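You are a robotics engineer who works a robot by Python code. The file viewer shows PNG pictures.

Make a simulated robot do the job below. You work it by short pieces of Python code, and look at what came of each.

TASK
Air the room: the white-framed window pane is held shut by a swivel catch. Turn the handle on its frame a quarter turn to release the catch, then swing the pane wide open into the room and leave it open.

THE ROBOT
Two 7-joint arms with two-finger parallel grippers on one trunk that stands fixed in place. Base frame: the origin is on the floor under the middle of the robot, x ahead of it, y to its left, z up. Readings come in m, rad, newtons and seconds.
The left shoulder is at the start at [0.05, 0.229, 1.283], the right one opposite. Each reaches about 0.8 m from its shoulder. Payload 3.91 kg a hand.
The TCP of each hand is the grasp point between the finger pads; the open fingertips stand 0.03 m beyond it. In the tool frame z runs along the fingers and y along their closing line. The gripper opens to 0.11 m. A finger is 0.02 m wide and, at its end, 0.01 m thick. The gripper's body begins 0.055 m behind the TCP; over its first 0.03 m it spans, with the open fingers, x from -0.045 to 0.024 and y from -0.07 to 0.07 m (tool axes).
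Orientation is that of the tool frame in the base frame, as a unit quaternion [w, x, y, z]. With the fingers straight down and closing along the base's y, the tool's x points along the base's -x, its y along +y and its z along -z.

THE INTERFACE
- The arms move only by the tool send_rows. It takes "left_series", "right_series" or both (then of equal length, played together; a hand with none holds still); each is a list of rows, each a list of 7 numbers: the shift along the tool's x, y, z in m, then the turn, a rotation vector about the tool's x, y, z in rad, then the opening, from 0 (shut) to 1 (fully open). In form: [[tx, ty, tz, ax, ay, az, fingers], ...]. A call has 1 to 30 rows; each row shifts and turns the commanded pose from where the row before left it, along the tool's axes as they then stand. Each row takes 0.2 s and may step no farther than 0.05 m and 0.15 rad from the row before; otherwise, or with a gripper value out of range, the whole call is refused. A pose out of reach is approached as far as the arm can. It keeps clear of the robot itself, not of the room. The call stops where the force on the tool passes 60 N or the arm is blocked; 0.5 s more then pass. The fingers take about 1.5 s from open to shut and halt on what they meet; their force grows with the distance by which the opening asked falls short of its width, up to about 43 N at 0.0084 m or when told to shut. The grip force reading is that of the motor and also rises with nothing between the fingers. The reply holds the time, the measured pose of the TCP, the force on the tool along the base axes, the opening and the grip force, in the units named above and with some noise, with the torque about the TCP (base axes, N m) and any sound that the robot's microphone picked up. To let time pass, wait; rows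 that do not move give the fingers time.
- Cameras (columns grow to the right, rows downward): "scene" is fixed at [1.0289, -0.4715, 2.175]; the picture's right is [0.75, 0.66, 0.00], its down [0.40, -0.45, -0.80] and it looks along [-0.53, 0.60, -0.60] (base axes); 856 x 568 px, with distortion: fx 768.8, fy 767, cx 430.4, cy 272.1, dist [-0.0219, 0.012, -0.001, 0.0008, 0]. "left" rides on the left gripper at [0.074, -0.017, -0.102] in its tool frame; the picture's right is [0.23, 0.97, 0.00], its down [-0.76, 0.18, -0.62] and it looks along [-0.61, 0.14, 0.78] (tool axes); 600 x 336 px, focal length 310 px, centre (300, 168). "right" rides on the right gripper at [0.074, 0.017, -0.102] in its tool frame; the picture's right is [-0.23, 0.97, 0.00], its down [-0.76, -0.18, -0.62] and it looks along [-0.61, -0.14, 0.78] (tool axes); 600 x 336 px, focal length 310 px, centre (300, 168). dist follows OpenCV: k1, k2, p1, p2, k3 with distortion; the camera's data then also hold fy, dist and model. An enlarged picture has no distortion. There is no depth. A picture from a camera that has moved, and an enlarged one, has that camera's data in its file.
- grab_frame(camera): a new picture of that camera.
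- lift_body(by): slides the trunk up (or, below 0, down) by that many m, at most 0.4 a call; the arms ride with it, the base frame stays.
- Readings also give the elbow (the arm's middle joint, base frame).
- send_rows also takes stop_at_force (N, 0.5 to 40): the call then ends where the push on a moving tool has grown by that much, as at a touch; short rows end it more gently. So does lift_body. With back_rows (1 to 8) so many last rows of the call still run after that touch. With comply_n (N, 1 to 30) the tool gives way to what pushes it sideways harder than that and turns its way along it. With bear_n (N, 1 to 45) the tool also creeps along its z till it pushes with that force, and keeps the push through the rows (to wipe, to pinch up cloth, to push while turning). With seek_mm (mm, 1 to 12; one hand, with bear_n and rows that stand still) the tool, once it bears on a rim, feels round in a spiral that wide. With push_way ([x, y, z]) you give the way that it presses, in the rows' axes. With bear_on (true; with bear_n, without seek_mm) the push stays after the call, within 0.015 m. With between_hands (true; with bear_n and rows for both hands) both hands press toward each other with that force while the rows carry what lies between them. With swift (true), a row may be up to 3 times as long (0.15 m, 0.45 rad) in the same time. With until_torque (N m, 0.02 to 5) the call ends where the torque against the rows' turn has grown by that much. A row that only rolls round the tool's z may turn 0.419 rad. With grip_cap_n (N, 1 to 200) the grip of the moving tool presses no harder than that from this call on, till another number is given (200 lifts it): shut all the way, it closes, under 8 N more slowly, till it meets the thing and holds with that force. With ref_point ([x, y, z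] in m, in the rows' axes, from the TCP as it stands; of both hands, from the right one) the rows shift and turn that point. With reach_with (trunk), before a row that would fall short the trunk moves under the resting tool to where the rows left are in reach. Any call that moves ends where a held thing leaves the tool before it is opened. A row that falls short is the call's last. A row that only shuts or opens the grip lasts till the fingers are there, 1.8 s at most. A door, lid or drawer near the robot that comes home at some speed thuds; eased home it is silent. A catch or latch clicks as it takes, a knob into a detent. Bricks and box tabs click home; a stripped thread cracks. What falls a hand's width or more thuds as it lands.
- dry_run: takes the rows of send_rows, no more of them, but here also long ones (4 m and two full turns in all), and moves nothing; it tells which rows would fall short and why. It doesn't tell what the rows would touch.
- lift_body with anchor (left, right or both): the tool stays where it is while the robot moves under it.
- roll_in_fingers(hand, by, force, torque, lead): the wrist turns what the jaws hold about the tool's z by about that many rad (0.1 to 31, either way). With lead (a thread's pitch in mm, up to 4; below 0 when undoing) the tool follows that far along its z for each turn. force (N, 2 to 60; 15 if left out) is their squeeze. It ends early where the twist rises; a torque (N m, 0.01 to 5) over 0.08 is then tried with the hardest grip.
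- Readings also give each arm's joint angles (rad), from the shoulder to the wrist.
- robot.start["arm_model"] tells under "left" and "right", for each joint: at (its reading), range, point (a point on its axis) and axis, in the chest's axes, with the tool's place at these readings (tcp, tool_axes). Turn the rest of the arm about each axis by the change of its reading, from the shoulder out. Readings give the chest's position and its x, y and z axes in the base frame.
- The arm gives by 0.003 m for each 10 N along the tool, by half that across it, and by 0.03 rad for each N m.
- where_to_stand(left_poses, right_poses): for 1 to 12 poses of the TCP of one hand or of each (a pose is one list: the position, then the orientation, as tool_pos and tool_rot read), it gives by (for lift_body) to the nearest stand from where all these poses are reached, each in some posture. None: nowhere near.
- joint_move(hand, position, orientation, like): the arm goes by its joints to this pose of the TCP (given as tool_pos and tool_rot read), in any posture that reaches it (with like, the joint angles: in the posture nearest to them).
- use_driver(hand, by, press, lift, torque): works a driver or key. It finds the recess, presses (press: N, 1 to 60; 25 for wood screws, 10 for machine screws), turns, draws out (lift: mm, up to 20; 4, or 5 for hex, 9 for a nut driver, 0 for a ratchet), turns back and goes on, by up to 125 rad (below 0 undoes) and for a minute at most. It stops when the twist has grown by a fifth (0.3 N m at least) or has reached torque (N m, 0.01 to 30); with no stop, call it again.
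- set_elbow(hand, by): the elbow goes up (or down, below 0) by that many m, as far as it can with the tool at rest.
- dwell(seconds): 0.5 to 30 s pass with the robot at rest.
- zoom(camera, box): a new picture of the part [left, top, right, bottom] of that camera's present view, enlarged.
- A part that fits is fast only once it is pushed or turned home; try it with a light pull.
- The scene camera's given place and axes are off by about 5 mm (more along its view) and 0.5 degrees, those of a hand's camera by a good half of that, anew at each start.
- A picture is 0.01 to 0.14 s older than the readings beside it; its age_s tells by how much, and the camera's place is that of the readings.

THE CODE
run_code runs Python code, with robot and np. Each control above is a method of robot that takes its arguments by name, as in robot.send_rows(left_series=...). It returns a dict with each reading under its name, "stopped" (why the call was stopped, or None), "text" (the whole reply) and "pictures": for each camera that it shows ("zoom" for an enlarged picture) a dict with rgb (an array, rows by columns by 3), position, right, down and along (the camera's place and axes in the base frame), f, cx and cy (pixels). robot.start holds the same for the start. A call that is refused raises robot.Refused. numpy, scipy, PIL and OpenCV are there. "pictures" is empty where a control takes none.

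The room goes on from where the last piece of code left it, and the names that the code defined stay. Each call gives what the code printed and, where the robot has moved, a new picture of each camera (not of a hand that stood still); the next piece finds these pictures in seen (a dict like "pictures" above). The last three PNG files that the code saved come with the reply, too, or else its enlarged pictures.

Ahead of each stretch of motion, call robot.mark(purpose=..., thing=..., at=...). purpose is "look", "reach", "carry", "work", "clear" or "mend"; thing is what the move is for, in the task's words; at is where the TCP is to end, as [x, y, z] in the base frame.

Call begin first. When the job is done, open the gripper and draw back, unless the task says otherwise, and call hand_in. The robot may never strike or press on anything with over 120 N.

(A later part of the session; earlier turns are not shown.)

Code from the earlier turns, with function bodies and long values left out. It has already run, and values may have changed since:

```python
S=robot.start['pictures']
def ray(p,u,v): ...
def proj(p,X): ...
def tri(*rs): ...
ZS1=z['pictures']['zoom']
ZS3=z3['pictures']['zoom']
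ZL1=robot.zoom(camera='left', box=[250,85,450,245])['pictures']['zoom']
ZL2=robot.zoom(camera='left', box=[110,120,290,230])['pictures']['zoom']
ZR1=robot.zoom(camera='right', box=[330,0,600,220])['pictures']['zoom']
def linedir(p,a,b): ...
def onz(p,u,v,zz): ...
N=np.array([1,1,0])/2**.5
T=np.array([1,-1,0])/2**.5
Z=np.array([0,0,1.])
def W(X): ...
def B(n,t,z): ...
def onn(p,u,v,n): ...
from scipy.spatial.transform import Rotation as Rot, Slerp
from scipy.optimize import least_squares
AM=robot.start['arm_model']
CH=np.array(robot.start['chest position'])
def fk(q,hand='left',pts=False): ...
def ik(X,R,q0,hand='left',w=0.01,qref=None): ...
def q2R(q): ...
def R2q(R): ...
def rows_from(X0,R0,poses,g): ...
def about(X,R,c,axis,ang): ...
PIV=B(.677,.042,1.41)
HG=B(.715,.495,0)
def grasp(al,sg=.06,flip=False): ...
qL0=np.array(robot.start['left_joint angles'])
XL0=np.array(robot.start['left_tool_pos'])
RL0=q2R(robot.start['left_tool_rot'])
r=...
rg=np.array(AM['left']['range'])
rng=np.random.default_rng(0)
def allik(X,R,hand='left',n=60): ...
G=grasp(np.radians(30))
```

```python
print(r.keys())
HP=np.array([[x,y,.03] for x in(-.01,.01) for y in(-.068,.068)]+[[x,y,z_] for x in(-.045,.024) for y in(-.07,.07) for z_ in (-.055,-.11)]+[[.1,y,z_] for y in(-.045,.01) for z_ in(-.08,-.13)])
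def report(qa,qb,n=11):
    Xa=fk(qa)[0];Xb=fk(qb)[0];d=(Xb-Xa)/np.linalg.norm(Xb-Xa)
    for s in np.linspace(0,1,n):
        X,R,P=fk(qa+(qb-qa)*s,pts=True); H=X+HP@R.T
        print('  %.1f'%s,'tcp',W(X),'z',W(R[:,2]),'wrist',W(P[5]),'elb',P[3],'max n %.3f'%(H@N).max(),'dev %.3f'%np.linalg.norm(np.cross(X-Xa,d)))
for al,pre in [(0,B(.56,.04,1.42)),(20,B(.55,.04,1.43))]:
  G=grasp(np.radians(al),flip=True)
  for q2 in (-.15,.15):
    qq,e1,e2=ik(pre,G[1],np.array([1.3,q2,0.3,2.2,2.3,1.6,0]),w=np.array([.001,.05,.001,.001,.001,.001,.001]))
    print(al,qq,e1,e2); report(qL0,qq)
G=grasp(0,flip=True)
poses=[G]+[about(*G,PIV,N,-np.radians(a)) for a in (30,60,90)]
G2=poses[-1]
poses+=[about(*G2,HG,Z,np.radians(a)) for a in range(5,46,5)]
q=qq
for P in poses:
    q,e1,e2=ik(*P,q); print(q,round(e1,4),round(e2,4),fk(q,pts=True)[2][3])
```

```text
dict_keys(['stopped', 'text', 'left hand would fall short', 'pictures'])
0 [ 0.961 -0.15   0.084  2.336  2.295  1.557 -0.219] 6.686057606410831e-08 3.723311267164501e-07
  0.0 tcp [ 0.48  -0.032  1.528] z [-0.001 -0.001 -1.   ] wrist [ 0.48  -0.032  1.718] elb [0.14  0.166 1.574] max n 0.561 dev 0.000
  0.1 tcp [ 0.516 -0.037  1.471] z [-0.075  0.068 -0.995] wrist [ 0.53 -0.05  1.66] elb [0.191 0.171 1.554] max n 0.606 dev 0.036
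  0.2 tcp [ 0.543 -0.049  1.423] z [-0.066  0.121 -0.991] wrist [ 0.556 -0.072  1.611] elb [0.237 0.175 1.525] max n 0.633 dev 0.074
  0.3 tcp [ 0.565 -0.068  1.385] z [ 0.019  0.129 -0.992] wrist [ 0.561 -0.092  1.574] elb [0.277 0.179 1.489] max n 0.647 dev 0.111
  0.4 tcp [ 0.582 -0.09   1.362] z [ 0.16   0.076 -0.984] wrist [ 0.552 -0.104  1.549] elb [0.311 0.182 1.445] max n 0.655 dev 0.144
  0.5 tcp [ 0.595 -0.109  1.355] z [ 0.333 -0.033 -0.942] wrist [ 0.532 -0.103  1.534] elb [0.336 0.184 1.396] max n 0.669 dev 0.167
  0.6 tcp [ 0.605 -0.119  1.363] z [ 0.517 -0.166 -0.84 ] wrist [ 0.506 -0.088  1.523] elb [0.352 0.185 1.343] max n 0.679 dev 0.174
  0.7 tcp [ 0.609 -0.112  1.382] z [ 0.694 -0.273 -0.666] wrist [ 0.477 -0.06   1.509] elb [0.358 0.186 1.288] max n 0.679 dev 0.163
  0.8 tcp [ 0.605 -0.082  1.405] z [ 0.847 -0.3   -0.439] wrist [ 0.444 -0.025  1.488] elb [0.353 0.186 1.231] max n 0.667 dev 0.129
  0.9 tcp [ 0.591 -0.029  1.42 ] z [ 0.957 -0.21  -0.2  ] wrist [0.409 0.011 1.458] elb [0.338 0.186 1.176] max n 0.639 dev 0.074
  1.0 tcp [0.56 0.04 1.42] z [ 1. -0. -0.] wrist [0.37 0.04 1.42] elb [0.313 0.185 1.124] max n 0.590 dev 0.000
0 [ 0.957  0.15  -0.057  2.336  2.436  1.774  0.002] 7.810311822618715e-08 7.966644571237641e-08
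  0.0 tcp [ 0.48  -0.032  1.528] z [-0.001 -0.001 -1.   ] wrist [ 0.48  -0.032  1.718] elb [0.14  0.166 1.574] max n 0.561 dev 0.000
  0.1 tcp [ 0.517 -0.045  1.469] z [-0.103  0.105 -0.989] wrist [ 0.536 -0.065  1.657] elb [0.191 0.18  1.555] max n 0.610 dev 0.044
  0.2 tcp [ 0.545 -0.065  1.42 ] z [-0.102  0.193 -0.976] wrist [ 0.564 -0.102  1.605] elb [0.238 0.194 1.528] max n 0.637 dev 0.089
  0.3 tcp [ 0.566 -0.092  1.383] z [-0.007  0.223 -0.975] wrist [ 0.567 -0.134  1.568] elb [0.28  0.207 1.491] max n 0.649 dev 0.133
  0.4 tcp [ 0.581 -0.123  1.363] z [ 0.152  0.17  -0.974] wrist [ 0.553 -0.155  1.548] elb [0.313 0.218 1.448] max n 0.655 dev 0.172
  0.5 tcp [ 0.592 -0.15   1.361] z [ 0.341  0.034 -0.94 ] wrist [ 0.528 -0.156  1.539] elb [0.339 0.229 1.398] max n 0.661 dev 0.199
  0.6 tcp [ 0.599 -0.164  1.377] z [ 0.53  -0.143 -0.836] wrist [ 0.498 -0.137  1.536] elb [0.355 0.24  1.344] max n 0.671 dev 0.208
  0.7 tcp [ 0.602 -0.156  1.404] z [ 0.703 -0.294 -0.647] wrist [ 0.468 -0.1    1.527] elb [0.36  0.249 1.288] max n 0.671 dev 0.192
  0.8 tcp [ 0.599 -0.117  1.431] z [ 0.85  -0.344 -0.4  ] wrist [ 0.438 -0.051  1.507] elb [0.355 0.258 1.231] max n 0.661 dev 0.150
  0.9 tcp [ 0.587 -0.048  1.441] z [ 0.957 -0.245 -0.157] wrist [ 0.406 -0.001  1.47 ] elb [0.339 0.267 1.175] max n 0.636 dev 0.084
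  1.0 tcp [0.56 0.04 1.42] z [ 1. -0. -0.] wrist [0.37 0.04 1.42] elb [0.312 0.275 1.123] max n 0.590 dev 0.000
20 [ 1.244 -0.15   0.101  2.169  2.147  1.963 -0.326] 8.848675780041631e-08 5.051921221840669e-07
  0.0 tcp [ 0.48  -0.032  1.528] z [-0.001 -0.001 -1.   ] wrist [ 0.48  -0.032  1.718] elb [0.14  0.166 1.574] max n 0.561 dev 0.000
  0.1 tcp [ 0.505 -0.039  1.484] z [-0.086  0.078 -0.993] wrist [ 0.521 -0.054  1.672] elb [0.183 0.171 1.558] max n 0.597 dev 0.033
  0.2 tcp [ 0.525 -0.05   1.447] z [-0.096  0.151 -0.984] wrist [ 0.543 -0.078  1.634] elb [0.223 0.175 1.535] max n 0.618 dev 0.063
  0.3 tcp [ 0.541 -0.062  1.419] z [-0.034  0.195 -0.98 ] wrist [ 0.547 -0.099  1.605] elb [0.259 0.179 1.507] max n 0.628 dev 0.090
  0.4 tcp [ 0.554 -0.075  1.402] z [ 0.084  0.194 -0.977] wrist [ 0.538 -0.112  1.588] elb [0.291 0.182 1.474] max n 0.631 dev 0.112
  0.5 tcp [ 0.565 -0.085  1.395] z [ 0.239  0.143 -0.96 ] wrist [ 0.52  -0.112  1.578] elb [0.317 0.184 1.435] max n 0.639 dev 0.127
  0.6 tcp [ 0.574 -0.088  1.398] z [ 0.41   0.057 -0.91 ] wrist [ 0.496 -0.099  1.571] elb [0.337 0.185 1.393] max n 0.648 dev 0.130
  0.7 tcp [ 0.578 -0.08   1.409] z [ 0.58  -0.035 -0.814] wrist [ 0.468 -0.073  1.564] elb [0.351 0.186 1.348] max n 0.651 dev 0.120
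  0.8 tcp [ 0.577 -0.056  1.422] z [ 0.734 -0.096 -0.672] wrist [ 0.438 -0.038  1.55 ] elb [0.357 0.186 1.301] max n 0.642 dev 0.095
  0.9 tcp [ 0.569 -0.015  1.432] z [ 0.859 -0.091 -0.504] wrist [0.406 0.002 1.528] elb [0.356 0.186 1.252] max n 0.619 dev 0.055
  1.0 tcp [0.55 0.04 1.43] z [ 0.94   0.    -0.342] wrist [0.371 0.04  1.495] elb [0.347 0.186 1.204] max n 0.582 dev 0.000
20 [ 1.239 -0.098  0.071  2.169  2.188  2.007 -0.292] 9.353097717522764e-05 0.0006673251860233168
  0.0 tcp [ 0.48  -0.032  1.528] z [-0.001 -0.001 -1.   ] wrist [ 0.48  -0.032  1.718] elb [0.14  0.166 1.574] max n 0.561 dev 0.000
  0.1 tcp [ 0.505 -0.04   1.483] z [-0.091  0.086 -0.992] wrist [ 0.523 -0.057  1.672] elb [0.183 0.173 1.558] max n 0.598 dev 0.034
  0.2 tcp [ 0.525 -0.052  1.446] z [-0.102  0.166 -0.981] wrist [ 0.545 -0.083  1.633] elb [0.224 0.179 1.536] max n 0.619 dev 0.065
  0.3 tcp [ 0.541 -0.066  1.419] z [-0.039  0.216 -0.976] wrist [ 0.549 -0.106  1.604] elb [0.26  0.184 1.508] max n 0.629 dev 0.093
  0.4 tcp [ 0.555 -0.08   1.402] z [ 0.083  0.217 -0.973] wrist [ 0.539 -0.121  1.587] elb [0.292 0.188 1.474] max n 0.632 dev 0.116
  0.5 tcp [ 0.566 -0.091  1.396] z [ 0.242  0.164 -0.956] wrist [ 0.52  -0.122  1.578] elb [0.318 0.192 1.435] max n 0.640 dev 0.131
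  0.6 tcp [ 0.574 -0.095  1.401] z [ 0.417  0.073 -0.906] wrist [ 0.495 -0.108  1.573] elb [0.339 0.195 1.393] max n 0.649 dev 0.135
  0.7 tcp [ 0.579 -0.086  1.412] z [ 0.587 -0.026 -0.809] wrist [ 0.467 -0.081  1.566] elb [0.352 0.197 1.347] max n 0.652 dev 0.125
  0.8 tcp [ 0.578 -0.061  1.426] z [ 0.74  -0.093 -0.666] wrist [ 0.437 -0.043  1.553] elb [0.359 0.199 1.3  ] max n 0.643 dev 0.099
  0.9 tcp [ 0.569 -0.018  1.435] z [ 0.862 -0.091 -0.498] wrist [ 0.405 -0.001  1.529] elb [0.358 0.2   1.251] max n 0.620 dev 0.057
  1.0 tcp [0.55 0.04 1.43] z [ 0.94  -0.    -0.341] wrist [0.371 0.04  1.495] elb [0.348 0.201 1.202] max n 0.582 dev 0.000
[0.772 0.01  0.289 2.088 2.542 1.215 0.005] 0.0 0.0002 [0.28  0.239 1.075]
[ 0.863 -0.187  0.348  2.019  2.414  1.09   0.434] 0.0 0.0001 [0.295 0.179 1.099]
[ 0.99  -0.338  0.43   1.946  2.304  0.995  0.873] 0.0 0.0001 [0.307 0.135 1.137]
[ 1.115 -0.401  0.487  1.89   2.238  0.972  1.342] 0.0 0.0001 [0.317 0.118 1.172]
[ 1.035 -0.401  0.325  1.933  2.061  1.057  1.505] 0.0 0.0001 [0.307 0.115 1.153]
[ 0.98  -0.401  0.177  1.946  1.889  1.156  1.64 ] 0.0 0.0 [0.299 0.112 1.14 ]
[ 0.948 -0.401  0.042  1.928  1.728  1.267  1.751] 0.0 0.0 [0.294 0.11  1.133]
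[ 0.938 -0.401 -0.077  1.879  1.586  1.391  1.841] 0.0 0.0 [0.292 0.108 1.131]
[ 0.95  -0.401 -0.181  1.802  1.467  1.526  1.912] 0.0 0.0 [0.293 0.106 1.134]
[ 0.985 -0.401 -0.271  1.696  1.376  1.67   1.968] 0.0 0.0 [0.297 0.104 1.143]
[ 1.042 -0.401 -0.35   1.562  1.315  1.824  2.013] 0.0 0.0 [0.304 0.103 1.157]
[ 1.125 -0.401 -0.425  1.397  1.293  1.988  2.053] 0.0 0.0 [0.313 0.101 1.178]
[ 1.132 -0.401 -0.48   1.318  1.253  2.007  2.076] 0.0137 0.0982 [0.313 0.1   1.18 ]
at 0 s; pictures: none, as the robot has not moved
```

```python
G=grasp(0,flip=True); pre=B(.55,.04,1.41)
tail=[G]+[about(*G,PIV,N,-np.radians(a)) for a in (30,60,90)]
tail+=[about(*tail[-1],HG,Z,np.radians(a)) for a in (10,20,25,30,35)]
def dry(poses,X0=XL0,R0=RL0,g=1):
    try: return robot.dry_run(left_series=rows_from(X0,R0,poses,g))['text']
    except Exception as e: return 'REF '+str(e)
for q2 in (-.25,-.15,0,.15):
    qq,e1,e2=ik(pre,G[1],np.array([1.3,q2,0.3,2.2,2.3,1.6,0]),w=np.array([.001,.05,.001,.001,.001,.001,.001]))
    P=[fk(qL0+(qq-qL0)*s) for s in np.linspace(0,1,21)[1:]]
    P=[(X,Rot.from_matrix(R).as_matrix()) for X,R in P]
    print('joint',q2,dry(P+tail))
sl=Slerp([0,1],Rot.from_matrix([RL0,G[1]]))
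print(Rot.from_matrix(RL0.T@G[1]).magnitude(),[W(sl(s).as_matrix()[:,2]) for s in (.25,.5,.75)])
for bow in (0,.04,.08,.12):
    P=[(XL0+(pre-XL0)*s-T*bow*np.sin(np.pi*s),sl(s).as_matrix()) for s in np.linspace(0,1,21)[1:]]
    print('slerp',bow,dry(P+tail))
```

```text
joint -0.25 left hand would fall short: row 12, 13, 14, 15, 16, 17, 18, 19, 20, 21, 22, 23, 24, 25, 26, 27, 28, 29 (row 12: the arm would meet the robot's body; short by 0.002 m and 0.052 rad; another posture of the arm reaches the last pose; with reach_with the robot looks for a place from which the rows are in reach)
joint -0.15 left hand would fall short: row 13, 14, 15, 16, 17, 18, 19, 20, 21, 22, 23, 24, 25, 26, 27, 28, 29 (row 13: the arm would meet the robot's body; short by 0.009 m and 0.209 rad; another posture of the arm reaches the last pose; with reach_with the robot looks for a place from which the rows are in reach)
joint 0 left hand would fall short: row 13, 14, 15, 16, 17, 18, 19, 20, 21, 22, 23, 24, 25, 26, 27, 28, 29 (row 13: the arm would meet the robot's body; short by 0.01 m and 0.192 rad; another posture of the arm reaches the last pose; with reach_with the robot looks for a place from which the rows are in reach)
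joint 0.15 left hand would fall short: row 14, 15, 16, 17, 18, 19, 20, 21, 22, 23, 24, 25, 26, 27, 28, 29 (row 14: the arm would meet the robot's body; short by 0.016 m and 0.209 rad; another posture of the arm reaches the last pose; with reach_with the robot looks for a place from which the rows are in reach)
2.590849898905515 [array([ 0.265, -0.371, -0.89 ]), array([ 0.607, -0.514, -0.606]), array([ 0.891, -0.371, -0.263])]
slerp 0 left hand would fall short: row 1, 2, 3, 4, 5, 6, 7, 8, 9, 10, 11, 12, 13, 14, 15, 16, 17, 18, 19, 20, 21, 22, 23, 24, 25, 26, 27, 28, 29 (row 1: the arm would meet the robot's body; short by 0.006 m and 0.105 rad; another posture of the arm reaches the last pose; with reach_with the robot looks for a place from which the rows are in reach)
slerp 0.04 left hand would fall short: row 1, 2, 3, 4, 5, 6, 7, 8, 9, 10, 11, 12, 13, 14, 15, 16, 17, 18, 19, 20, 21, 22, 23, 24, 25, 26, 27, 28, 29 (row 1: the arm would meet the robot's body; short by 0.006 m and 0.105 rad; another posture of the arm reaches the last pose; with reach_with the robot looks for a place from which the rows are in reach)
slerp 0.08 left hand would fall short: row 1, 2, 3, 4, 5, 6, 7, 8, 9, 10, 11, 12, 13, 14, 15, 16, 17, 18, 19, 20, 21, 22, 23, 24, 25, 26, 27, 28, 29 (row 1: the arm would meet the robot's body; short by 0.008 m and 0.105 rad; another posture of the arm reaches the last pose; with reach_with the robot looks for a place from which the rows are in reach)
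slerp 0.12 left hand would fall short: row 1, 2, 3, 4, 5, 6, 7, 8, 9, 10, 11, 12, 13, 14, 15, 16, 17, 18, 19, 20, 21, 22, 23, 24, 25, 26, 27, 28, 29 (row 1: the arm would meet the robot's body; short by 0.011 m and 0.087 rad; another posture of the arm reaches the last pose; with reach_with the robot looks for a place from which the rows are in reach)
at 0 s; pictures: scene
```

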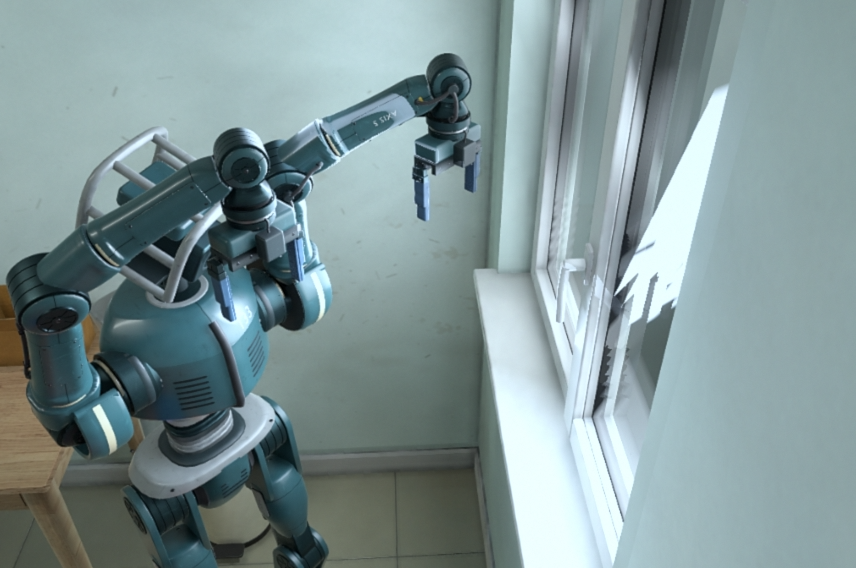

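```python
import itertools
HP=np.array([[x,y,z_] for x in(-.01,.01) for y in(-.07,.07) for z_ in(.03,0,-.03)]+[[x,y,z_] for x in(-.045,.024) for y in(-.07,0,.07) for z_ in (-.055,-.11)]+[[.1,y,z_] for y in(-.045,.01) for z_ in(-.08,-.13)])
def boxd(P,lo,hi):
    Q=np.c_[P@N,P@T,P[:,2]]; return np.linalg.norm(np.maximum(0,np.maximum(np.array(lo)-Q,Q-np.array(hi))),axis=1)
BOX=[((.66,.025,1.28),(.73,.06,1.46)),((.718,.005,1),(.8,.5,2.2)),((.738,-.55,1),(.9,.55,2.2))]
def evalp(qa,qb,n=31):
    F=[fk(qa+(qb-qa)*s,pts=True) for s in np.linspace(0,1,n)]
    X=np.array([f[0] for f in F]); d=X[-1]-X[0]
    s=np.clip((X-X[0])@d/(d@d),0,1); dev=np.linalg.norm(X-X[0]-s[:,None]*d,axis=1).max()
    dev2=np.linalg.norm(X-X[0]-np.linspace(0,1,n)[:,None]*d,axis=1).max()
    cl=min(min(boxd(f[0]+HP@f[1].T,*b).min(),boxd(f[2][[3,5]],*b).min()-.065) for f in F for b in BOX)
    return dev,dev2,min(X[0,2],X[-1,2])-X[:,2].min(),cl,np.linalg.norm(np.diff(X,axis=0),axis=1).sum()
res=[]
for n_,t_,z_,al,q2 in itertools.product((.53,.56),(0,.04),(1.35,1.38,1.41),(-8,0,8),(-.1,0)):
    R=grasp(np.radians(al),flip=True)[1]; X=B(n_,t_,z_)
    qq,e1,e2=ik(X,R,np.array([1.,q2,0.1,2.3,2.3,1.6,0]),w=np.array([.001,.05,.001,.001,.001,.001,.001]))
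    if e1>1e-3: continue
    cam=dict(position=X+R@[.074,-.017,-.102],right=R@[.228,.974,0],down=R@[-.761,.178,-.6235],along=R@[-.607,.142,.782],f=310.4,cx=300,cy=168)
    e=evalp(qL0,qq)
    if e[2]<.05: print((n_,t_,z_,al,q2),np.array(e),qq,proj(cam,PIV).round())
```

```text
(0.53, 0, 1.38, 8, -0.1) [0.138 0.166 0.046 0.06  0.404] [ 0.937 -0.1    0.093  2.509  2.29   1.816 -0.318] [376. -11.]
(0.53, 0, 1.38, 8, 0) [0.148 0.172 0.045 0.062 0.425] [ 0.93  -0.     0.055  2.509  2.339  1.892 -0.245] [376. -11.]
(0.53, 0.04, 1.35, 0, -0.1) [0.19  0.198 0.03  0.042 0.493] [ 0.651 -0.1   -0.046  2.505  2.26   1.543 -0.047] [323. -45.]
(0.53, 0.04, 1.35, 0, 0) [0.2   0.205 0.027 0.043 0.516] [ 0.657 -0.    -0.084  2.505  2.29   1.621  0.019] [323. -45.]
(0.53, 0.04, 1.35, 8, -0.1) [0.169 0.177 0.018 0.041 0.442] [ 0.772 -0.1   -0.035  2.469  2.246  1.739 -0.111] [333. -82.]
(0.53, 0.04, 1.35, 8, 0) [0.179 0.184 0.015 0.046 0.463] [ 0.777 -0.    -0.075  2.469  2.292  1.818 -0.043] [333. -82.]
(0.53, 0.04, 1.38, 0, -0.1) [0.186 0.192 0.042 0.043 0.468] [ 0.788 -0.1   -0.041  2.468  2.256  1.614 -0.118] [312.   4.]
(0.53, 0.04, 1.38, 0, 0) [0.195 0.199 0.04  0.047 0.491] [ 0.794 -0.    -0.08   2.468  2.293  1.692 -0.051] [312.   4.]
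(0.53, 0.04, 1.38, 8, -0.1) [0.165 0.171 0.029 0.044 0.418] [ 0.903 -0.1   -0.03   2.422  2.231  1.797 -0.173] [320. -27.]
(0.53, 0.04, 1.38, 8, 0) [0.174 0.178 0.027 0.048 0.439] [ 0.908 -0.    -0.071  2.422  2.284  1.877 -0.105] [320. -27.]
(0.53, 0.04, 1.41, 8, -0.1) [0.163 0.166 0.041 0.046 0.398] [ 1.028 -0.1   -0.023  2.364  2.217  1.843 -0.223] [309.  18.]
(0.53, 0.04, 1.41, 8, 0) [0.171 0.173 0.038 0.05  0.418] [ 1.032 -0.    -0.068  2.364  2.276  1.923 -0.156] [309.  18.]
(0.56, 0, 1.35, 8, -0.1) [0.139 0.177 0.046 0.035 0.449] [ 0.802 -0.1    0.191  2.486  2.404  1.67  -0.241] [405. -52.]
(0.56, 0, 1.35, 8, 0) [0.152 0.185 0.045 0.036 0.474] [ 0.785 -0.     0.151  2.486  2.445  1.738 -0.162] [405. -52.]
(0.56, 0.04, 1.35, -8, -0.1) [0.208 0.222 0.048 0.012 0.557] [ 0.553 -0.1    0.061  2.451  2.343  1.249  0.018] [318. -11.]
(0.56, 0.04, 1.35, -8, 0) [0.221 0.23  0.046 0.018 0.585] [0.549 0.    0.02  2.451 2.355 1.323 0.093] [318. -11.]
(0.56, 0.04, 1.35, 0, -0.1) [0.188 0.201 0.037 0.015 0.507] [ 0.666 -0.1    0.056  2.435  2.339  1.46  -0.048] [326. -40.]
(0.56, 0.04, 1.35, 0, 0) [0.2   0.209 0.035 0.018 0.532] [ 0.662 -0.     0.014  2.435  2.367  1.533  0.025] [326. -40.]
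(0.56, 0.04, 1.35, 8, -0.1) [0.168 0.18  0.026 0.018 0.456] [ 0.779 -0.1    0.063  2.4    2.321  1.651 -0.106] [335. -73.]
(0.56, 0.04, 1.35, 8, 0) [0.179 0.188 0.023 0.02  0.48 ] [ 0.775 -0.     0.019  2.4    2.365  1.725 -0.034] [335. -73.]
(0.56, 0.04, 1.38, 0, -0.1) [0.184 0.195 0.049 0.018 0.483] [ 0.794 -0.1    0.057  2.4    2.331  1.525 -0.113] [313.  14.]
(0.56, 0.04, 1.38, 0, 0) [0.196 0.203 0.048 0.02  0.508] [ 0.79  -0.     0.014  2.4    2.366  1.599 -0.041] [313.  14.]
(0.56, 0.04, 1.38, 8, -0.1) [0.164 0.174 0.036 0.02  0.433] [ 0.903 -0.1    0.064  2.356  2.302  1.706 -0.163] [320. -12.]
(0.56, 0.04, 1.38, 8, 0) [0.175 0.182 0.034 0.022 0.456] [ 0.899 -0.     0.019  2.356  2.353  1.781 -0.092] [320. -12.]
(0.56, 0.04, 1.41, 8, -0.1) [0.162 0.168 0.048 0.023 0.412] [ 1.022 -0.1    0.067  2.301  2.282  1.749 -0.211] [308.  36.]
(0.56, 0.04, 1.41, 8, 0) [0.172 0.176 0.046 0.025 0.435] [ 1.018 -0.     0.018  2.301  2.34   1.825 -0.14 ] [308.  36.]
at 0 s; pictures: none, as the robot has not moved
```

```python
R=grasp(np.radians(8),flip=True)[1]; X=B(.53,.035,1.41)
qq,e1,e2=ik(X,R,np.array([1.,-.02,0.1,2.3,2.3,1.6,0]),w=np.array([.001,.05,.001,.001,.001,.001,.001]))
print(qq,evalp(qL0,qq))
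robot.mark(purpose='reach',thing='handle on the window frame',at=[float(v) for v in grasp(0)[0]])
r=robot.joint_move(hand='left',position=[float(v) for v in X],orientation=R2q(R),like=[float(v) for v in qq])
print(r['text'])
```

```text
[ 1.033 -0.02  -0.045  2.375  2.268  1.909 -0.187] (np.float64(0.16744924233273953), np.float64(0.17047242663165546), np.float64(0.04068384691302107), np.float64(0.051115807733624744), np.float64(0.41197229108747213))
Traceback (most recent call last):
  File "code10", line 6, in <module>
    r=robot.joint_move(hand='left',position=[float(v) for v in X],orientation=R2q(R),like=[float(v) for v in qq])
Refused: it found no way there; nothing moved
at 0 s; pictures: scene
```

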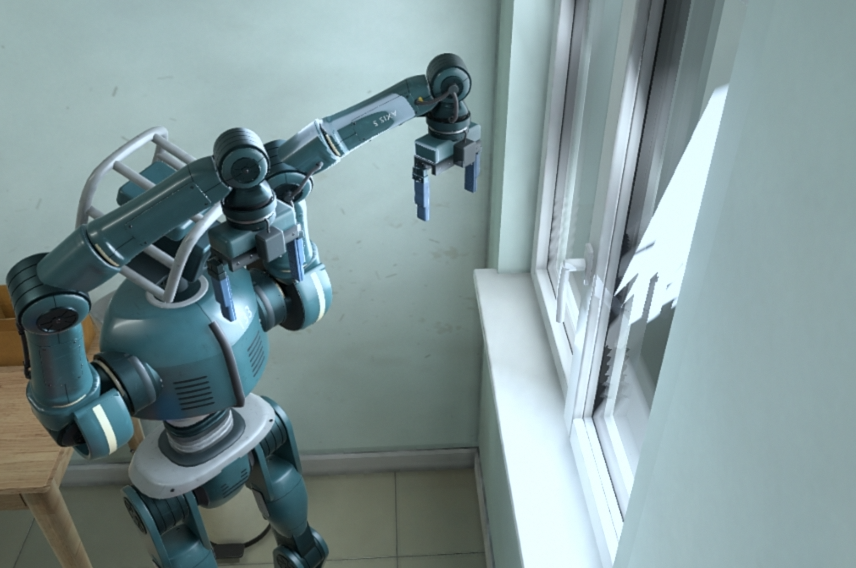

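```python
def pl(X,R): return [float(v) for v in X]+R2q(R)
def last(t): return t[t.find('('):][:200] if '(' in t else t
print(robot.where_to_stand(left_poses=[pl(X,R)])['text'])
for n_,z_,al,fl in [(.53,1.41,8,True),(.53,1.41,0,True),(.56,1.41,0,True),(.56,1.38,0,True),(.6,1.38,0,True),(.677,1.35,0,True),(.56,1.38,0,False),(.677,1.35,0,False),(.677,1.35,30,False),(.677,1.35,30,True)]:
    P=(B(n_,.04,z_),grasp(np.radians(al),flip=fl)[1])
    print((n_,z_,al,fl),robot.where_to_stand(left_poses=[pl(*P)])['text'],'|',last(dry([P])))
```

```text
by: 0.0
(0.53, 1.41, 8, True) by: 0.0 | (row 1: the arm would meet the robot's body; short by 0.145 m and 2.513 rad; another posture of the arm reaches the last pose; with reach_with the robot looks for a place from which the rows are in re
(0.53, 1.41, 0, True) by: 0.0 | (row 1: the arm would meet the robot's body; short by 0.145 m and 2.566 rad; another posture of the arm reaches the last pose; with reach_with the robot looks for a place from which the rows are in re
(0.56, 1.41, 0, True) by: 0.0 | (row 1: the arm would meet the robot's body; short by 0.157 m and 2.548 rad; another posture of the arm reaches the last pose; with reach_with the robot looks for a place from which the rows are in re
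(0.56, 1.38, 0, True) by: 0.0 | (row 1: the arm would meet the robot's body; short by 0.18 m and 2.566 rad; another posture of the arm reaches the last pose; with reach_with the robot looks for a place from which the rows are in rea
(0.6, 1.38, 0, True) by: 0.0 | (row 1: the arm would meet the robot's body; short by 0.199 m and 2.531 rad; another posture of the arm reaches the last pose; with reach_with the robot looks for a place from which the rows are in re
(0.677, 1.35, 0, True) by: 0.0 | (row 1: the arm would meet the robot's body; short by 0.265 m and 2.496 rad; another posture of the arm reaches the last pose; with reach_with the robot looks for a place from which the rows are in re
(0.56, 1.38, 0, False) by: 0.0 | (row 1: the arm would meet the robot's body; short by 0.181 m and 1.71 rad; another posture of the arm reaches the last pose; with reach_with the robot looks for a place from which the rows are in rea
(0.677, 1.35, 0, False) by: 0.0 | (row 1: the arm would meet the robot's body; short by 0.272 m and 1.693 rad; another posture of the arm reaches the last pose; with reach_with the robot looks for a place from which the rows are in re
(0.677, 1.35, 30, False) by: 0.0 | (row 1: the arm would meet the robot's body; short by 0.268 m and 1.257 rad; another posture of the arm reaches the last pose; with reach_with the robot looks for a place from which the rows are in re
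(0.677, 1.35, 30, True) by: 0.0 | (row 1: the arm would meet the robot's body; short by 0.249 m and 2.234 rad; another posture of the arm reaches the last pose; with reach_with the robot looks for a place from which the rows are in re
at 0 s; pictures: scene
```

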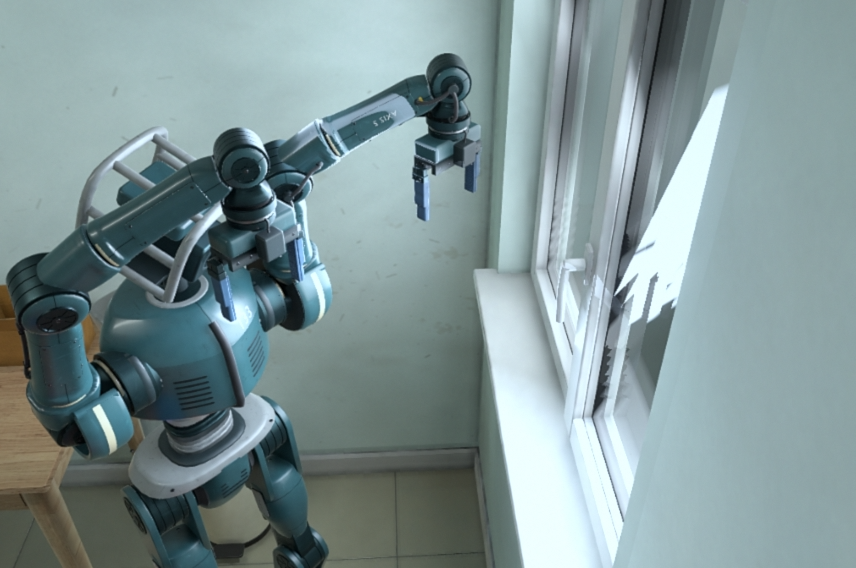

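```python
_m=AM['left'];_A=np.array(_m['axis']);_A/=np.linalg.norm(_A,axis=1)[:,None];_C=np.array(_m['point']);_at=np.array(_m['at'])
_K=[np.array([[0,-a[2],a[1]],[a[2],0,-a[0]],[-a[1],a[0],0]]) for a in _A];_K2=[k@k for k in _K]
_RT=Rot.from_matrix(np.array(_m['tool_axes']).T).as_matrix();_tcp=np.array(_m['tcp']);I3=np.eye(3)
def fkj(q):
    R=I3;p=np.zeros(3);P=np.zeros((7,3));A=np.zeros((7,3));d=q-_at;s=np.sin(d);c=1-np.cos(d)
    for i in range(7):
        P[i]=R@_C[i]+p;A[i]=R@_A[i]
        R=R@(I3+s[i]*_K[i]+c[i]*_K2[i]); p=P[i]-R@_C[i]
    X=R@_tcp+p
    return X+CH,R@_RT,P+CH,np.r_[np.cross(A,X-P).T,A.T]
def rv(M):
    v=np.array([M[2,1]-M[1,2],M[0,2]-M[2,0],M[1,0]-M[0,1]])/2;s=np.linalg.norm(v)
    return v if s<1e-9 else v/s*np.arctan2(s,(np.trace(M)-1)/2)
def step(q,X,R,it=6):
    for k in range(it):
        x,r_,P,J=fkj(q); e=np.r_[X-x,rv(R@r_.T)]
        if np.abs(e).max()<2e-4:break
        free=np.ones(7,bool)
        for j in range(3):
            Jf=J*free; dq=Jf.T@np.linalg.solve(Jf@Jf.T+1e-5*np.eye(6),e)
            bad=((q>=rg[:,1]-1e-6)&(dq>0))|((q<=rg[:,0]+1e-6)&(dq<0))
            if not bad.any():break
            free&=~bad
        q=np.clip(q+dq*min(1,.3/np.abs(dq).max()),rg[:,0],rg[:,1])
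    return q,np.linalg.norm(e[:3]),np.linalg.norm(e[3:]),P
G=grasp(0,flip=True); pre=B(.55,.04,1.41)
for q2 in (-.25,.15):
    qq,e1,e2=ik(pre,G[1],np.array([1.3,q2,0.3,2.2,2.3,1.6,0]),w=np.array([.001,.05,.001,.001,.001,.001,.001]))
    q=np.clip(qL0,rg[:,0],rg[:,1])
    for i,s in enumerate(np.linspace(0,1,21)[1:]):
        q,e1,e2,P=step(q,*fkj(qL0+(qq-qL0)*s)[:2]); print(i+1,q,round(e1,3),round(e2,3),P[3])
```

```text
1 [ 2.847 -0.228  2.105  1.255  0.415  1.95   2.225] 0.0 0.0 [0.149 0.177 1.573]
2 [ 2.828 -0.195  2.127  1.314  0.428  1.879  2.174] 0.0 0.0 [0.155 0.187 1.572]
3 [ 2.815 -0.167  2.143  1.373  0.437  1.797  2.119] 0.0 0.0 [0.159 0.195 1.572]
4 [ 2.809 -0.145  2.154  1.432  0.442  1.707  2.061] 0.0 0.0 [0.162 0.202 1.572]
5 [ 2.808 -0.13   2.161  1.491  0.442  1.607  1.998] 0.0 0.0 [0.162 0.206 1.572]
6 [ 2.811 -0.124  2.164  1.55   0.437  1.5    1.931] 0.0 0.0 [0.161 0.208 1.573]
7 [ 2.818 -0.127  2.165  1.609  0.427  1.385  1.86 ] 0.0 0.0 [0.159 0.207 1.573]
8 [ 2.827 -0.141  2.167  1.668  0.412  1.265  1.787] 0.0 0.0 [0.156 0.203 1.574]
9 [ 2.837 -0.163  2.17   1.727  0.392  1.14   1.711] 0.0 0.0 [0.153 0.196 1.574]
10 [ 2.848 -0.196  2.176  1.786  0.366  1.012  1.635] 0.0 0.0 [0.15  0.186 1.574]
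11 [ 2.858 -0.237  2.186  1.845  0.335  0.88   1.558] 0.0 0.0 [0.147 0.173 1.573]
12 [ 2.866 -0.287  2.202  1.904  0.297  0.748  1.483] 0.0 0.0 [0.143 0.158 1.571]
13 [ 2.873 -0.346  2.222  1.963  0.255  0.614  1.411] 0.0 0.0 [0.141 0.14  1.567]
14 [ 2.89  -0.401  2.262  2.022  0.166  0.478  1.377] 0.0 0.0 [0.135 0.123 1.562]
15 [ 2.967 -0.401  2.387  2.079 -0.247  0.353  1.634] 0.001 0.0 [0.115 0.122 1.567]
16 [ 2.967 -0.401  2.46   2.109 -0.78   0.263  2.025] 0.015 0.001 [0.116 0.121 1.567]
17 [ 2.967 -0.401  2.546  2.148 -1.492  0.282  2.592] 0.027 0.002 [0.117 0.119 1.566]
18 [ 2.967 -0.401  2.566  2.198 -2.079  0.343  2.989] 0.042 0.001 [0.117 0.119 1.566]
19 [ 2.967 -0.401  2.566  2.147 -2.311  0.372  3.002] 0.07 0.011 [0.117 0.119 1.566]
20 [ 2.967 -0.401  2.566  2.089 -2.531  0.394  3.002] 0.107 0.028 [0.117 0.119 1.566]
1 [ 2.848 -0.208  2.097  1.255  0.423  1.963  2.241] 0.0 0.0 [0.148 0.183 1.574]
2 [ 2.832 -0.156  2.11   1.314  0.445  1.904  2.206] 0.0 0.0 [0.154 0.199 1.574]
3 [ 2.823 -0.11   2.115  1.373  0.463  1.832  2.168] 0.0 0.0 [0.157 0.213 1.574]
4 [ 2.822 -0.073  2.113  1.432  0.476  1.748  2.126] 0.0 0.0 [0.157 0.225 1.575]
5 [ 2.828 -0.046  2.104  1.491  0.484  1.653  2.078] 0.0 0.0 [0.156 0.233 1.575]
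6 [ 2.839 -0.032  2.091  1.55   0.486  1.548  2.023] 0.0 0.0 [0.152 0.238 1.577]
7 [ 2.853 -0.031  2.075  1.609  0.482  1.434  1.963] 0.0 0.0 [0.148 0.238 1.578]
8 [ 2.87  -0.045  2.059  1.668  0.472  1.312  1.898] 0.0 0.0 [0.143 0.234 1.58 ]
9 [ 2.886 -0.073  2.046  1.727  0.456  1.185  1.828] 0.0 0.0 [0.138 0.225 1.581]
10 [ 2.9   -0.115  2.039  1.786  0.433  1.052  1.754] 0.0 0.0 [0.133 0.212 1.582]
11 [ 2.911 -0.168  2.039  1.845  0.404  0.916  1.677] 0.0 0.0 [0.13  0.196 1.582]
12 [ 2.917 -0.233  2.048  1.904  0.368  0.778  1.599] 0.0 0.0 [0.127 0.176 1.579]
13 [ 2.919 -0.306  2.067  1.963  0.326  0.639  1.521] 0.0 0.0 [0.126 0.153 1.575]
14 [ 2.917 -0.387  2.095  2.022  0.277  0.5    1.444] 0.0 0.0 [0.125 0.129 1.567]
15 [ 2.967 -0.401  2.211  2.062 -0.063  0.345  1.621] 0.009 0.001 [0.113 0.124 1.568]
16 [ 2.967 -0.401  2.309  2.088 -0.658  0.231  2.055] 0.026 0.001 [0.114 0.123 1.568]
17 [ 2.967 -0.401  2.427  2.127 -1.528  0.259  2.754] 0.039 0.002 [0.115 0.121 1.567]
18 [ 2.967 -0.401  2.566  2.167 -1.96   0.402  3.002] 0.048 0.004 [0.117 0.119 1.566]
19 [ 2.967 -0.401  2.566  2.132 -2.242  0.406  3.002] 0.069 0.011 [0.117 0.119 1.566]
20 [ 2.967 -0.401  2.566  2.089 -2.531  0.394  3.002] 0.107 0.028 [0.117 0.119 1.566]
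at 0 s; pictures: none, as the robot has not moved
```

```python
import time,os
from scipy.interpolate import BSpline
from scipy.optimize import minimize
print(os.cpu_count())
def basis(nc,ns):
    k=3;t=np.r_[[0]*k,np.linspace(0,1,nc-k+1),[1]*k]
    return BSpline.design_matrix(np.linspace(0,1,ns+1),t,k).toarray()
NC,NS=6,24;BM=basis(NC,NS)
qs0=np.clip(qL0,rg[:,0],rg[:,1])
LO=np.array([b[0] for b in BOX]);HI=np.array([b[1] for b in BOX]);WM=np.c_[N,T,Z]
def clear(P):
    Q=(P@WM)[:,None,:]; d=np.maximum(LO-Q,Q-HI)
    return (np.linalg.norm(np.maximum(d,0),axis=2)+np.minimum(d.max(2),0)).min(1)
# joint spline whose velocity has no null-space part (= what least-norm rows do)
def solve(qend,Pend,wn=3,seed=0,nfev=40):
    r0=np.random.default_rng(seed)
    x0=np.array([qs0+(qend-qs0)*s for s in np.linspace(0,1,NC)[1:]]); x0[:-1]+=r0.normal(0,.3,(NC-2,7))*(seed>0)
    lo=np.tile(rg[:,0]+.03,NC-1);hi=np.tile(rg[:,1]-.02,NC-1)
    def ev(x):
        Q=BM@np.vstack([qs0,x.reshape(-1,7)]); F=[fkj(q) for q in Q]
        X=np.array([f[0] for f in F]); dR=np.array([rv(F[i+1][1]@F[i][1].T) for i in range(NS)])
        nv=np.linalg.svd(np.array([f[3] for f in F]))[2][:,-1]
        for i in range(NS+1):
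            if nv[i]@(nv[i-1] if i else np.array([0,0,1,0,0,0,0.]))<0: nv[i]*=-1
        nul=((nv[1:]+nv[:-1])/2*np.diff(Q,axis=0)).sum(1)
        cl=np.array([min(clear(f[0]+HP@f[1].T).min(),clear(f[2][5:6])[0]-.065) for f in F])
        return Q,F,X,dR,nul,cl
    def f(x):
        Q,F,X,dR,nul,cl=ev(x)
        return np.r_[np.diff(X,axis=0).ravel()*3,dR.ravel()*.4,np.diff(Q,axis=0).ravel()*.1,wn*nul,5*np.minimum(cl-.05,0),2*np.minimum(Q[1:,1]+.22,0),
                     10*(X[-1]-Pend[0]),3*rv(F[-1][1]@Pend[1].T),2*max(0,Q[-1,2]-.5)]
    s=least_squares(f,np.clip(x0.ravel(),lo+1e-4,hi-1e-4),bounds=(lo,hi),max_nfev=nfev)
    Q,F,X,dR,nul,cl=ev(s.x)
    print('cost %.3f len %.3f rot %.2f null %.2f cl %.3f'%(s.cost,np.linalg.norm(np.diff(X,axis=0),axis=1).sum(),np.linalg.norm(dR,axis=1).sum(),nul.sum(),cl.min()),Q[-1])
    return Q
t0=time.time()
SOL={}
SOL['f2']=solve(np.array([1,-.1,.1,2.3,2.3,1.6,-.2]),(B(.57,.03,1.40),grasp(0,flip=True)[1]),nfev=25); print(time.time()-t0)
SOL['f1']=solve(np.array([1,-.1,.1,2.3,-.8,-1.6,-.2]),(B(.57,.03,1.37),grasp(0,flip=False)[1]),nfev=25); print(time.time()-t0)
```

```text
2
cost 0.233 len 0.471 rot 6.64 null -0.23 cl 0.047 [ 0.924 -0.239  0.201  2.371  2.332  1.444 -0.307]
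3.99222993850708
cost 0.195 len 0.642 rot 5.17 null -0.07 cl 0.048 [ 0.741  0.129  0.026  2.415 -0.679 -1.631  0.051]
7.452615737915039
at 0 s; pictures: none, as the robot has not moved
```

```python
def show(Q,k=2):
    for q in Q[::k]:
        X,R,P,J=fkj(q); print(q,'tcp',W(X).round(3),'z',W(R[:,2]).round(2),'x',W(R[:,0]).round(2),'wr',W(P[5]).round(2))
for k in SOL: print(k); show(SOL[k])
for wn in (0,):
    show(solve(np.array([1,-.1,.1,2.3,2.3,1.6,-.2]),(B(.57,.03,1.40),grasp(0,flip=True)[1]),wn=wn,nfev=40),3)
    show(solve(np.array([1,-.1,.1,2.3,-.8,-1.6,-.2]),(B(.57,.03,1.37),grasp(0,flip=False)[1]),wn=wn,nfev=40),3)
```

```text
f2
[ 2.873 -0.264  2.077  1.196  0.401  2.007  2.274] tcp [ 0.48  -0.032  1.528] z [ 0. -0. -1.] x [-0.71 -0.71 -0.  ] wr [ 0.48 -0.03  1.72]
[ 2.913 -0.207  1.949  1.502  0.738  1.866  2.607] tcp [ 0.498 -0.052  1.479] z [ 0.01  0.44 -0.9 ] x [-0.96 -0.26 -0.13] wr [ 0.5  -0.14  1.65]
[ 2.919 -0.197  1.906  1.772  1.15   1.579  2.734] tcp [ 0.547 -0.04   1.454] z [ 0.29  0.71 -0.64] x [-0.96  0.19 -0.22] wr [ 0.49 -0.18  1.58]
[ 2.883 -0.21   1.905  1.994  1.579  1.275  2.678] tcp [ 0.6   -0.05   1.439] z [ 0.63  0.68 -0.37] x [-0.77  0.59 -0.24] wr [ 0.48 -0.18  1.51]
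[ 2.799 -0.226  1.906  2.155  1.968  1.082  2.463] tcp [ 0.63  -0.082  1.411] z [ 0.85  0.47 -0.24] x [-0.52  0.8  -0.28] wr [ 0.47 -0.17  1.46]
[ 2.662 -0.228  1.871  2.249  2.271  1.094  2.117] tcp [ 0.64  -0.108  1.385] z [ 0.93  0.32 -0.16] x [-0.36  0.8  -0.49] wr [ 0.46 -0.17  1.42]
[ 2.483 -0.217  1.791  2.294  2.489  1.262  1.68 ] tcp [ 0.644 -0.123  1.378] z [ 0.96  0.27 -0.06] x [-0.2   0.55 -0.81] wr [ 0.46 -0.17  1.39]
[ 2.273 -0.202  1.661  2.312  2.637  1.502  1.193] tcp [ 0.64  -0.126  1.384] z [0.95 0.3  0.04] x [ 0.04  0.03 -1.  ] wr [ 0.46 -0.18  1.38]
[ 2.047 -0.19   1.476  2.326  2.728  1.729  0.698] tcp [ 0.627 -0.119  1.396] z [0.92 0.38 0.08] x [ 0.3  -0.57 -0.76] wr [ 0.45 -0.19  1.38]
[ 1.812 -0.186  1.233  2.354  2.768  1.87   0.242] tcp [ 0.61  -0.104  1.406] z [0.91 0.42 0.04] x [ 0.42 -0.9  -0.13] wr [ 0.44 -0.18  1.4 ]
[ 1.558 -0.192  0.936  2.382  2.736  1.887 -0.118] tcp [ 0.596 -0.076  1.412] z [ 0.93  0.37 -0.07] x [ 0.35 -0.78  0.52] wr [ 0.42 -0.15  1.42]
[ 1.267 -0.21   0.591  2.394  2.6    1.754 -0.321] tcp [ 0.588 -0.034  1.41 ] z [ 0.97  0.21 -0.13] x [ 0.2  -0.39  0.9 ] wr [ 0.4  -0.07  1.43]
[ 0.924 -0.239  0.201  2.371  2.332  1.444 -0.307] tcp [0.571 0.026 1.402] z [ 1.    0.   -0.01] x [ 0.01 -0.    1.  ] wr [0.38 0.03 1.4 ]
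f1
[ 2.873 -0.264  2.077  1.196  0.401  2.007  2.274] tcp [ 0.48  -0.032  1.528] z [ 0. -0. -1.] x [-0.71 -0.71 -0.  ] wr [ 0.48 -0.03  1.72]
[ 2.855 -0.211  2.074  1.273  0.211  1.781  1.971] tcp [ 0.525 -0.089  1.5  ] z [ 0.08 -0.17 -0.98] x [-0.55 -0.83  0.1 ] wr [ 0.51 -0.06  1.69]
[ 2.818 -0.195  2.047  1.396  0.021  1.477  1.768] tcp [ 0.564 -0.151  1.473] z [ 0.18 -0.4  -0.9 ] x [-0.44 -0.85  0.29] wr [ 0.53 -0.08  1.64]
[ 2.71  -0.203  1.978  1.547 -0.182  1.144  1.681] tcp [ 0.594 -0.212  1.449] z [ 0.23 -0.66 -0.71] x [-0.37 -0.74  0.57] wr [ 0.55 -0.09  1.58]
[ 2.48  -0.219  1.853  1.705 -0.408  0.83   1.726] tcp [ 0.61  -0.262  1.428] z [ 0.23 -0.89 -0.4 ] x [-0.28 -0.46  0.84] wr [ 0.57 -0.09  1.5 ]
[ 2.097 -0.231  1.662  1.855 -0.66   0.569  1.897] tcp [ 0.615 -0.288  1.414] z [ 0.22 -0.98 -0.  ] x [-0.13 -0.03  0.99] wr [ 0.57 -0.1   1.41]
[ 1.626 -0.229  1.418  1.994 -0.902  0.343  2.098] tcp [ 0.614 -0.281  1.412] z [ 0.3  -0.89  0.36] x [0.07 0.39 0.92] wr [ 0.56 -0.11  1.34]
[ 1.154 -0.206  1.141  2.119 -1.09   0.124  2.214] tcp [ 0.611 -0.24   1.411] z [ 0.42 -0.7   0.57] x [0.27 0.7  0.66] wr [ 0.53 -0.11  1.3 ]
[ 0.767 -0.153  0.853  2.232 -1.179 -0.12   2.125] tcp [ 0.602 -0.182  1.406] z [ 0.54 -0.54  0.65] x [0.43 0.84 0.33] wr [ 0.5  -0.08  1.28]
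[ 0.537 -0.067  0.574  2.328 -1.141 -0.412  1.757] tcp [ 0.587 -0.124  1.401] z [ 0.65 -0.43  0.63] x [ 0.57  0.82 -0.04] wr [ 0.46 -0.04  1.28]
[ 0.465  0.027  0.327  2.398 -1.011 -0.76   1.2  ] tcp [ 0.58  -0.07   1.392] z [ 0.8  -0.32  0.51] x [ 0.57  0.67 -0.47] wr [ 0.43 -0.01  1.29]
[ 0.538  0.102  0.137  2.431 -0.84  -1.166  0.588] tcp [ 0.578 -0.016  1.378] z [ 0.94 -0.17  0.3 ] x [ 0.34  0.38 -0.86] wr [0.4  0.02 1.32]
[ 0.741  0.129  0.026  2.415 -0.679 -1.631  0.051] tcp [0.57  0.028 1.37 ] z [ 1. -0.  0.] x [ 0.  0. -1.] wr [0.38 0.03 1.37]
cost 0.041 len 0.244 rot 2.62 null -2.81 cl 0.049 [ 0.879  0.007  0.068  2.368  2.404  1.617 -0.104]
[ 2.873 -0.264  2.077  1.196  0.401  2.007  2.274] tcp [ 0.48  -0.032  1.528] z [ 0. -0. -1.] x [-0.71 -0.71 -0.  ] wr [ 0.48 -0.03  1.72]
[ 2.723 -0.2    1.938  1.054  0.415  1.992  1.97 ] tcp [ 0.526 -0.045  1.527] z [ 0.05 -0.11 -0.99] x [-0.54 -0.84  0.07] wr [ 0.52 -0.02  1.72]
[ 2.426 -0.214  1.445  1.027  0.698  1.987  1.522] tcp [ 0.561 -0.055  1.52 ] z [ 0.14 -0.23 -0.96] x [-0.37 -0.92  0.17] wr [ 0.54 -0.01  1.7 ]
[ 2.089 -0.224  0.891  1.163  1.05   1.987  1.075] tcp [ 0.573 -0.047  1.514] z [ 0.29 -0.37 -0.88] x [-0.17 -0.93  0.33] wr [0.52 0.02 1.68]
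[ 1.781 -0.192  0.462  1.451  1.354  1.98   0.715] tcp [ 0.567 -0.036  1.499] z [ 0.5  -0.45 -0.74] x [-0.03 -0.86  0.5 ] wr [0.47 0.05 1.64]
[ 1.512 -0.137  0.179  1.782  1.618  1.949  0.44 ] tcp [ 0.556 -0.02   1.48 ] z [ 0.73 -0.44 -0.52] x [ 0.06 -0.72  0.69] wr [0.42 0.06 1.58]
[ 1.286 -0.084  0.046  2.047  1.863  1.877  0.235] tcp [ 0.554 -0.002  1.456] z [ 0.89 -0.34 -0.3 ] x [ 0.1  -0.5   0.86] wr [0.38 0.06 1.51]
[ 1.085 -0.039  0.028  2.228  2.115  1.763  0.069] tcp [0.563 0.013 1.429] z [ 0.97 -0.19 -0.14] x [ 0.09 -0.26  0.96] wr [0.38 0.05 1.46]
[ 0.879  0.007  0.068  2.368  2.404  1.617 -0.104] tcp [0.57  0.03  1.401] z [ 1. -0. -0.] x [ 0. -0.  1.] wr [0.38 0.03 1.4 ]
cost 0.114 len 0.328 rot 4.83 null -1.69 cl 0.047 [ 0.772 -0.183  0.158  2.412 -0.779 -1.416 -0.189]
[ 2.873 -0.264  2.077  1.196  0.401  2.007  2.274] tcp [ 0.48  -0.032  1.528] z [ 0. -0. -1.] x [-0.71 -0.71 -0.  ] wr [ 0.48 -0.03  1.72]
[ 2.474 -0.222  1.66   1.051  0.242  1.978  1.656] tcp [ 0.538 -0.089  1.514] z [-0.07 -0.49 -0.87] x [-0.5  -0.74  0.45] wr [0.55 0.   1.68]
[ 1.985 -0.221  1.06   1.17   0.292  1.875  0.975] tcp [ 0.536 -0.109  1.507] z [-0.23 -0.81 -0.54] x [-0.18 -0.51  0.84] wr [0.58 0.04 1.61]
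[ 1.488 -0.224  0.621  1.429  0.334  1.609  0.469] tcp [ 0.521 -0.08   1.497] z [-0.23 -0.97 -0.04] x [ 0.19 -0.09  0.98] wr [0.57 0.1  1.5 ]
[ 1.055 -0.215  0.49   1.733  0.251  1.156  0.237] tcp [ 0.524 -0.062  1.476] z [-0.12 -0.84  0.52] x [0.54 0.38 0.75] wr [0.55 0.1  1.38]
[ 0.729 -0.207  0.499  2.031  0.07   0.597  0.166] tcp [ 0.54  -0.046  1.458] z [ 0.16 -0.47  0.87] x [0.77 0.61 0.19] wr [0.51 0.04 1.29]
[ 0.553 -0.216  0.47   2.274 -0.168  0.012  0.129] tcp [ 0.558 -0.018  1.434] z [ 0.53 -0.14  0.84] x [ 0.76  0.53 -0.39] wr [0.46 0.01 1.28]
[ 0.559 -0.221  0.347  2.416 -0.451 -0.627  0.034] tcp [0.574 0.008 1.404] z [0.85 0.   0.53] x [ 0.5   0.29 -0.81] wr [0.41 0.01 1.3 ]
[ 0.772 -0.183  0.158  2.412 -0.779 -1.416 -0.189] tcp [0.57  0.029 1.371] z [1. 0. 0.] x [ 0.  0. -1.] wr [0.38 0.03 1.37]
at 0 s; pictures: none, as the robot has not moved
```

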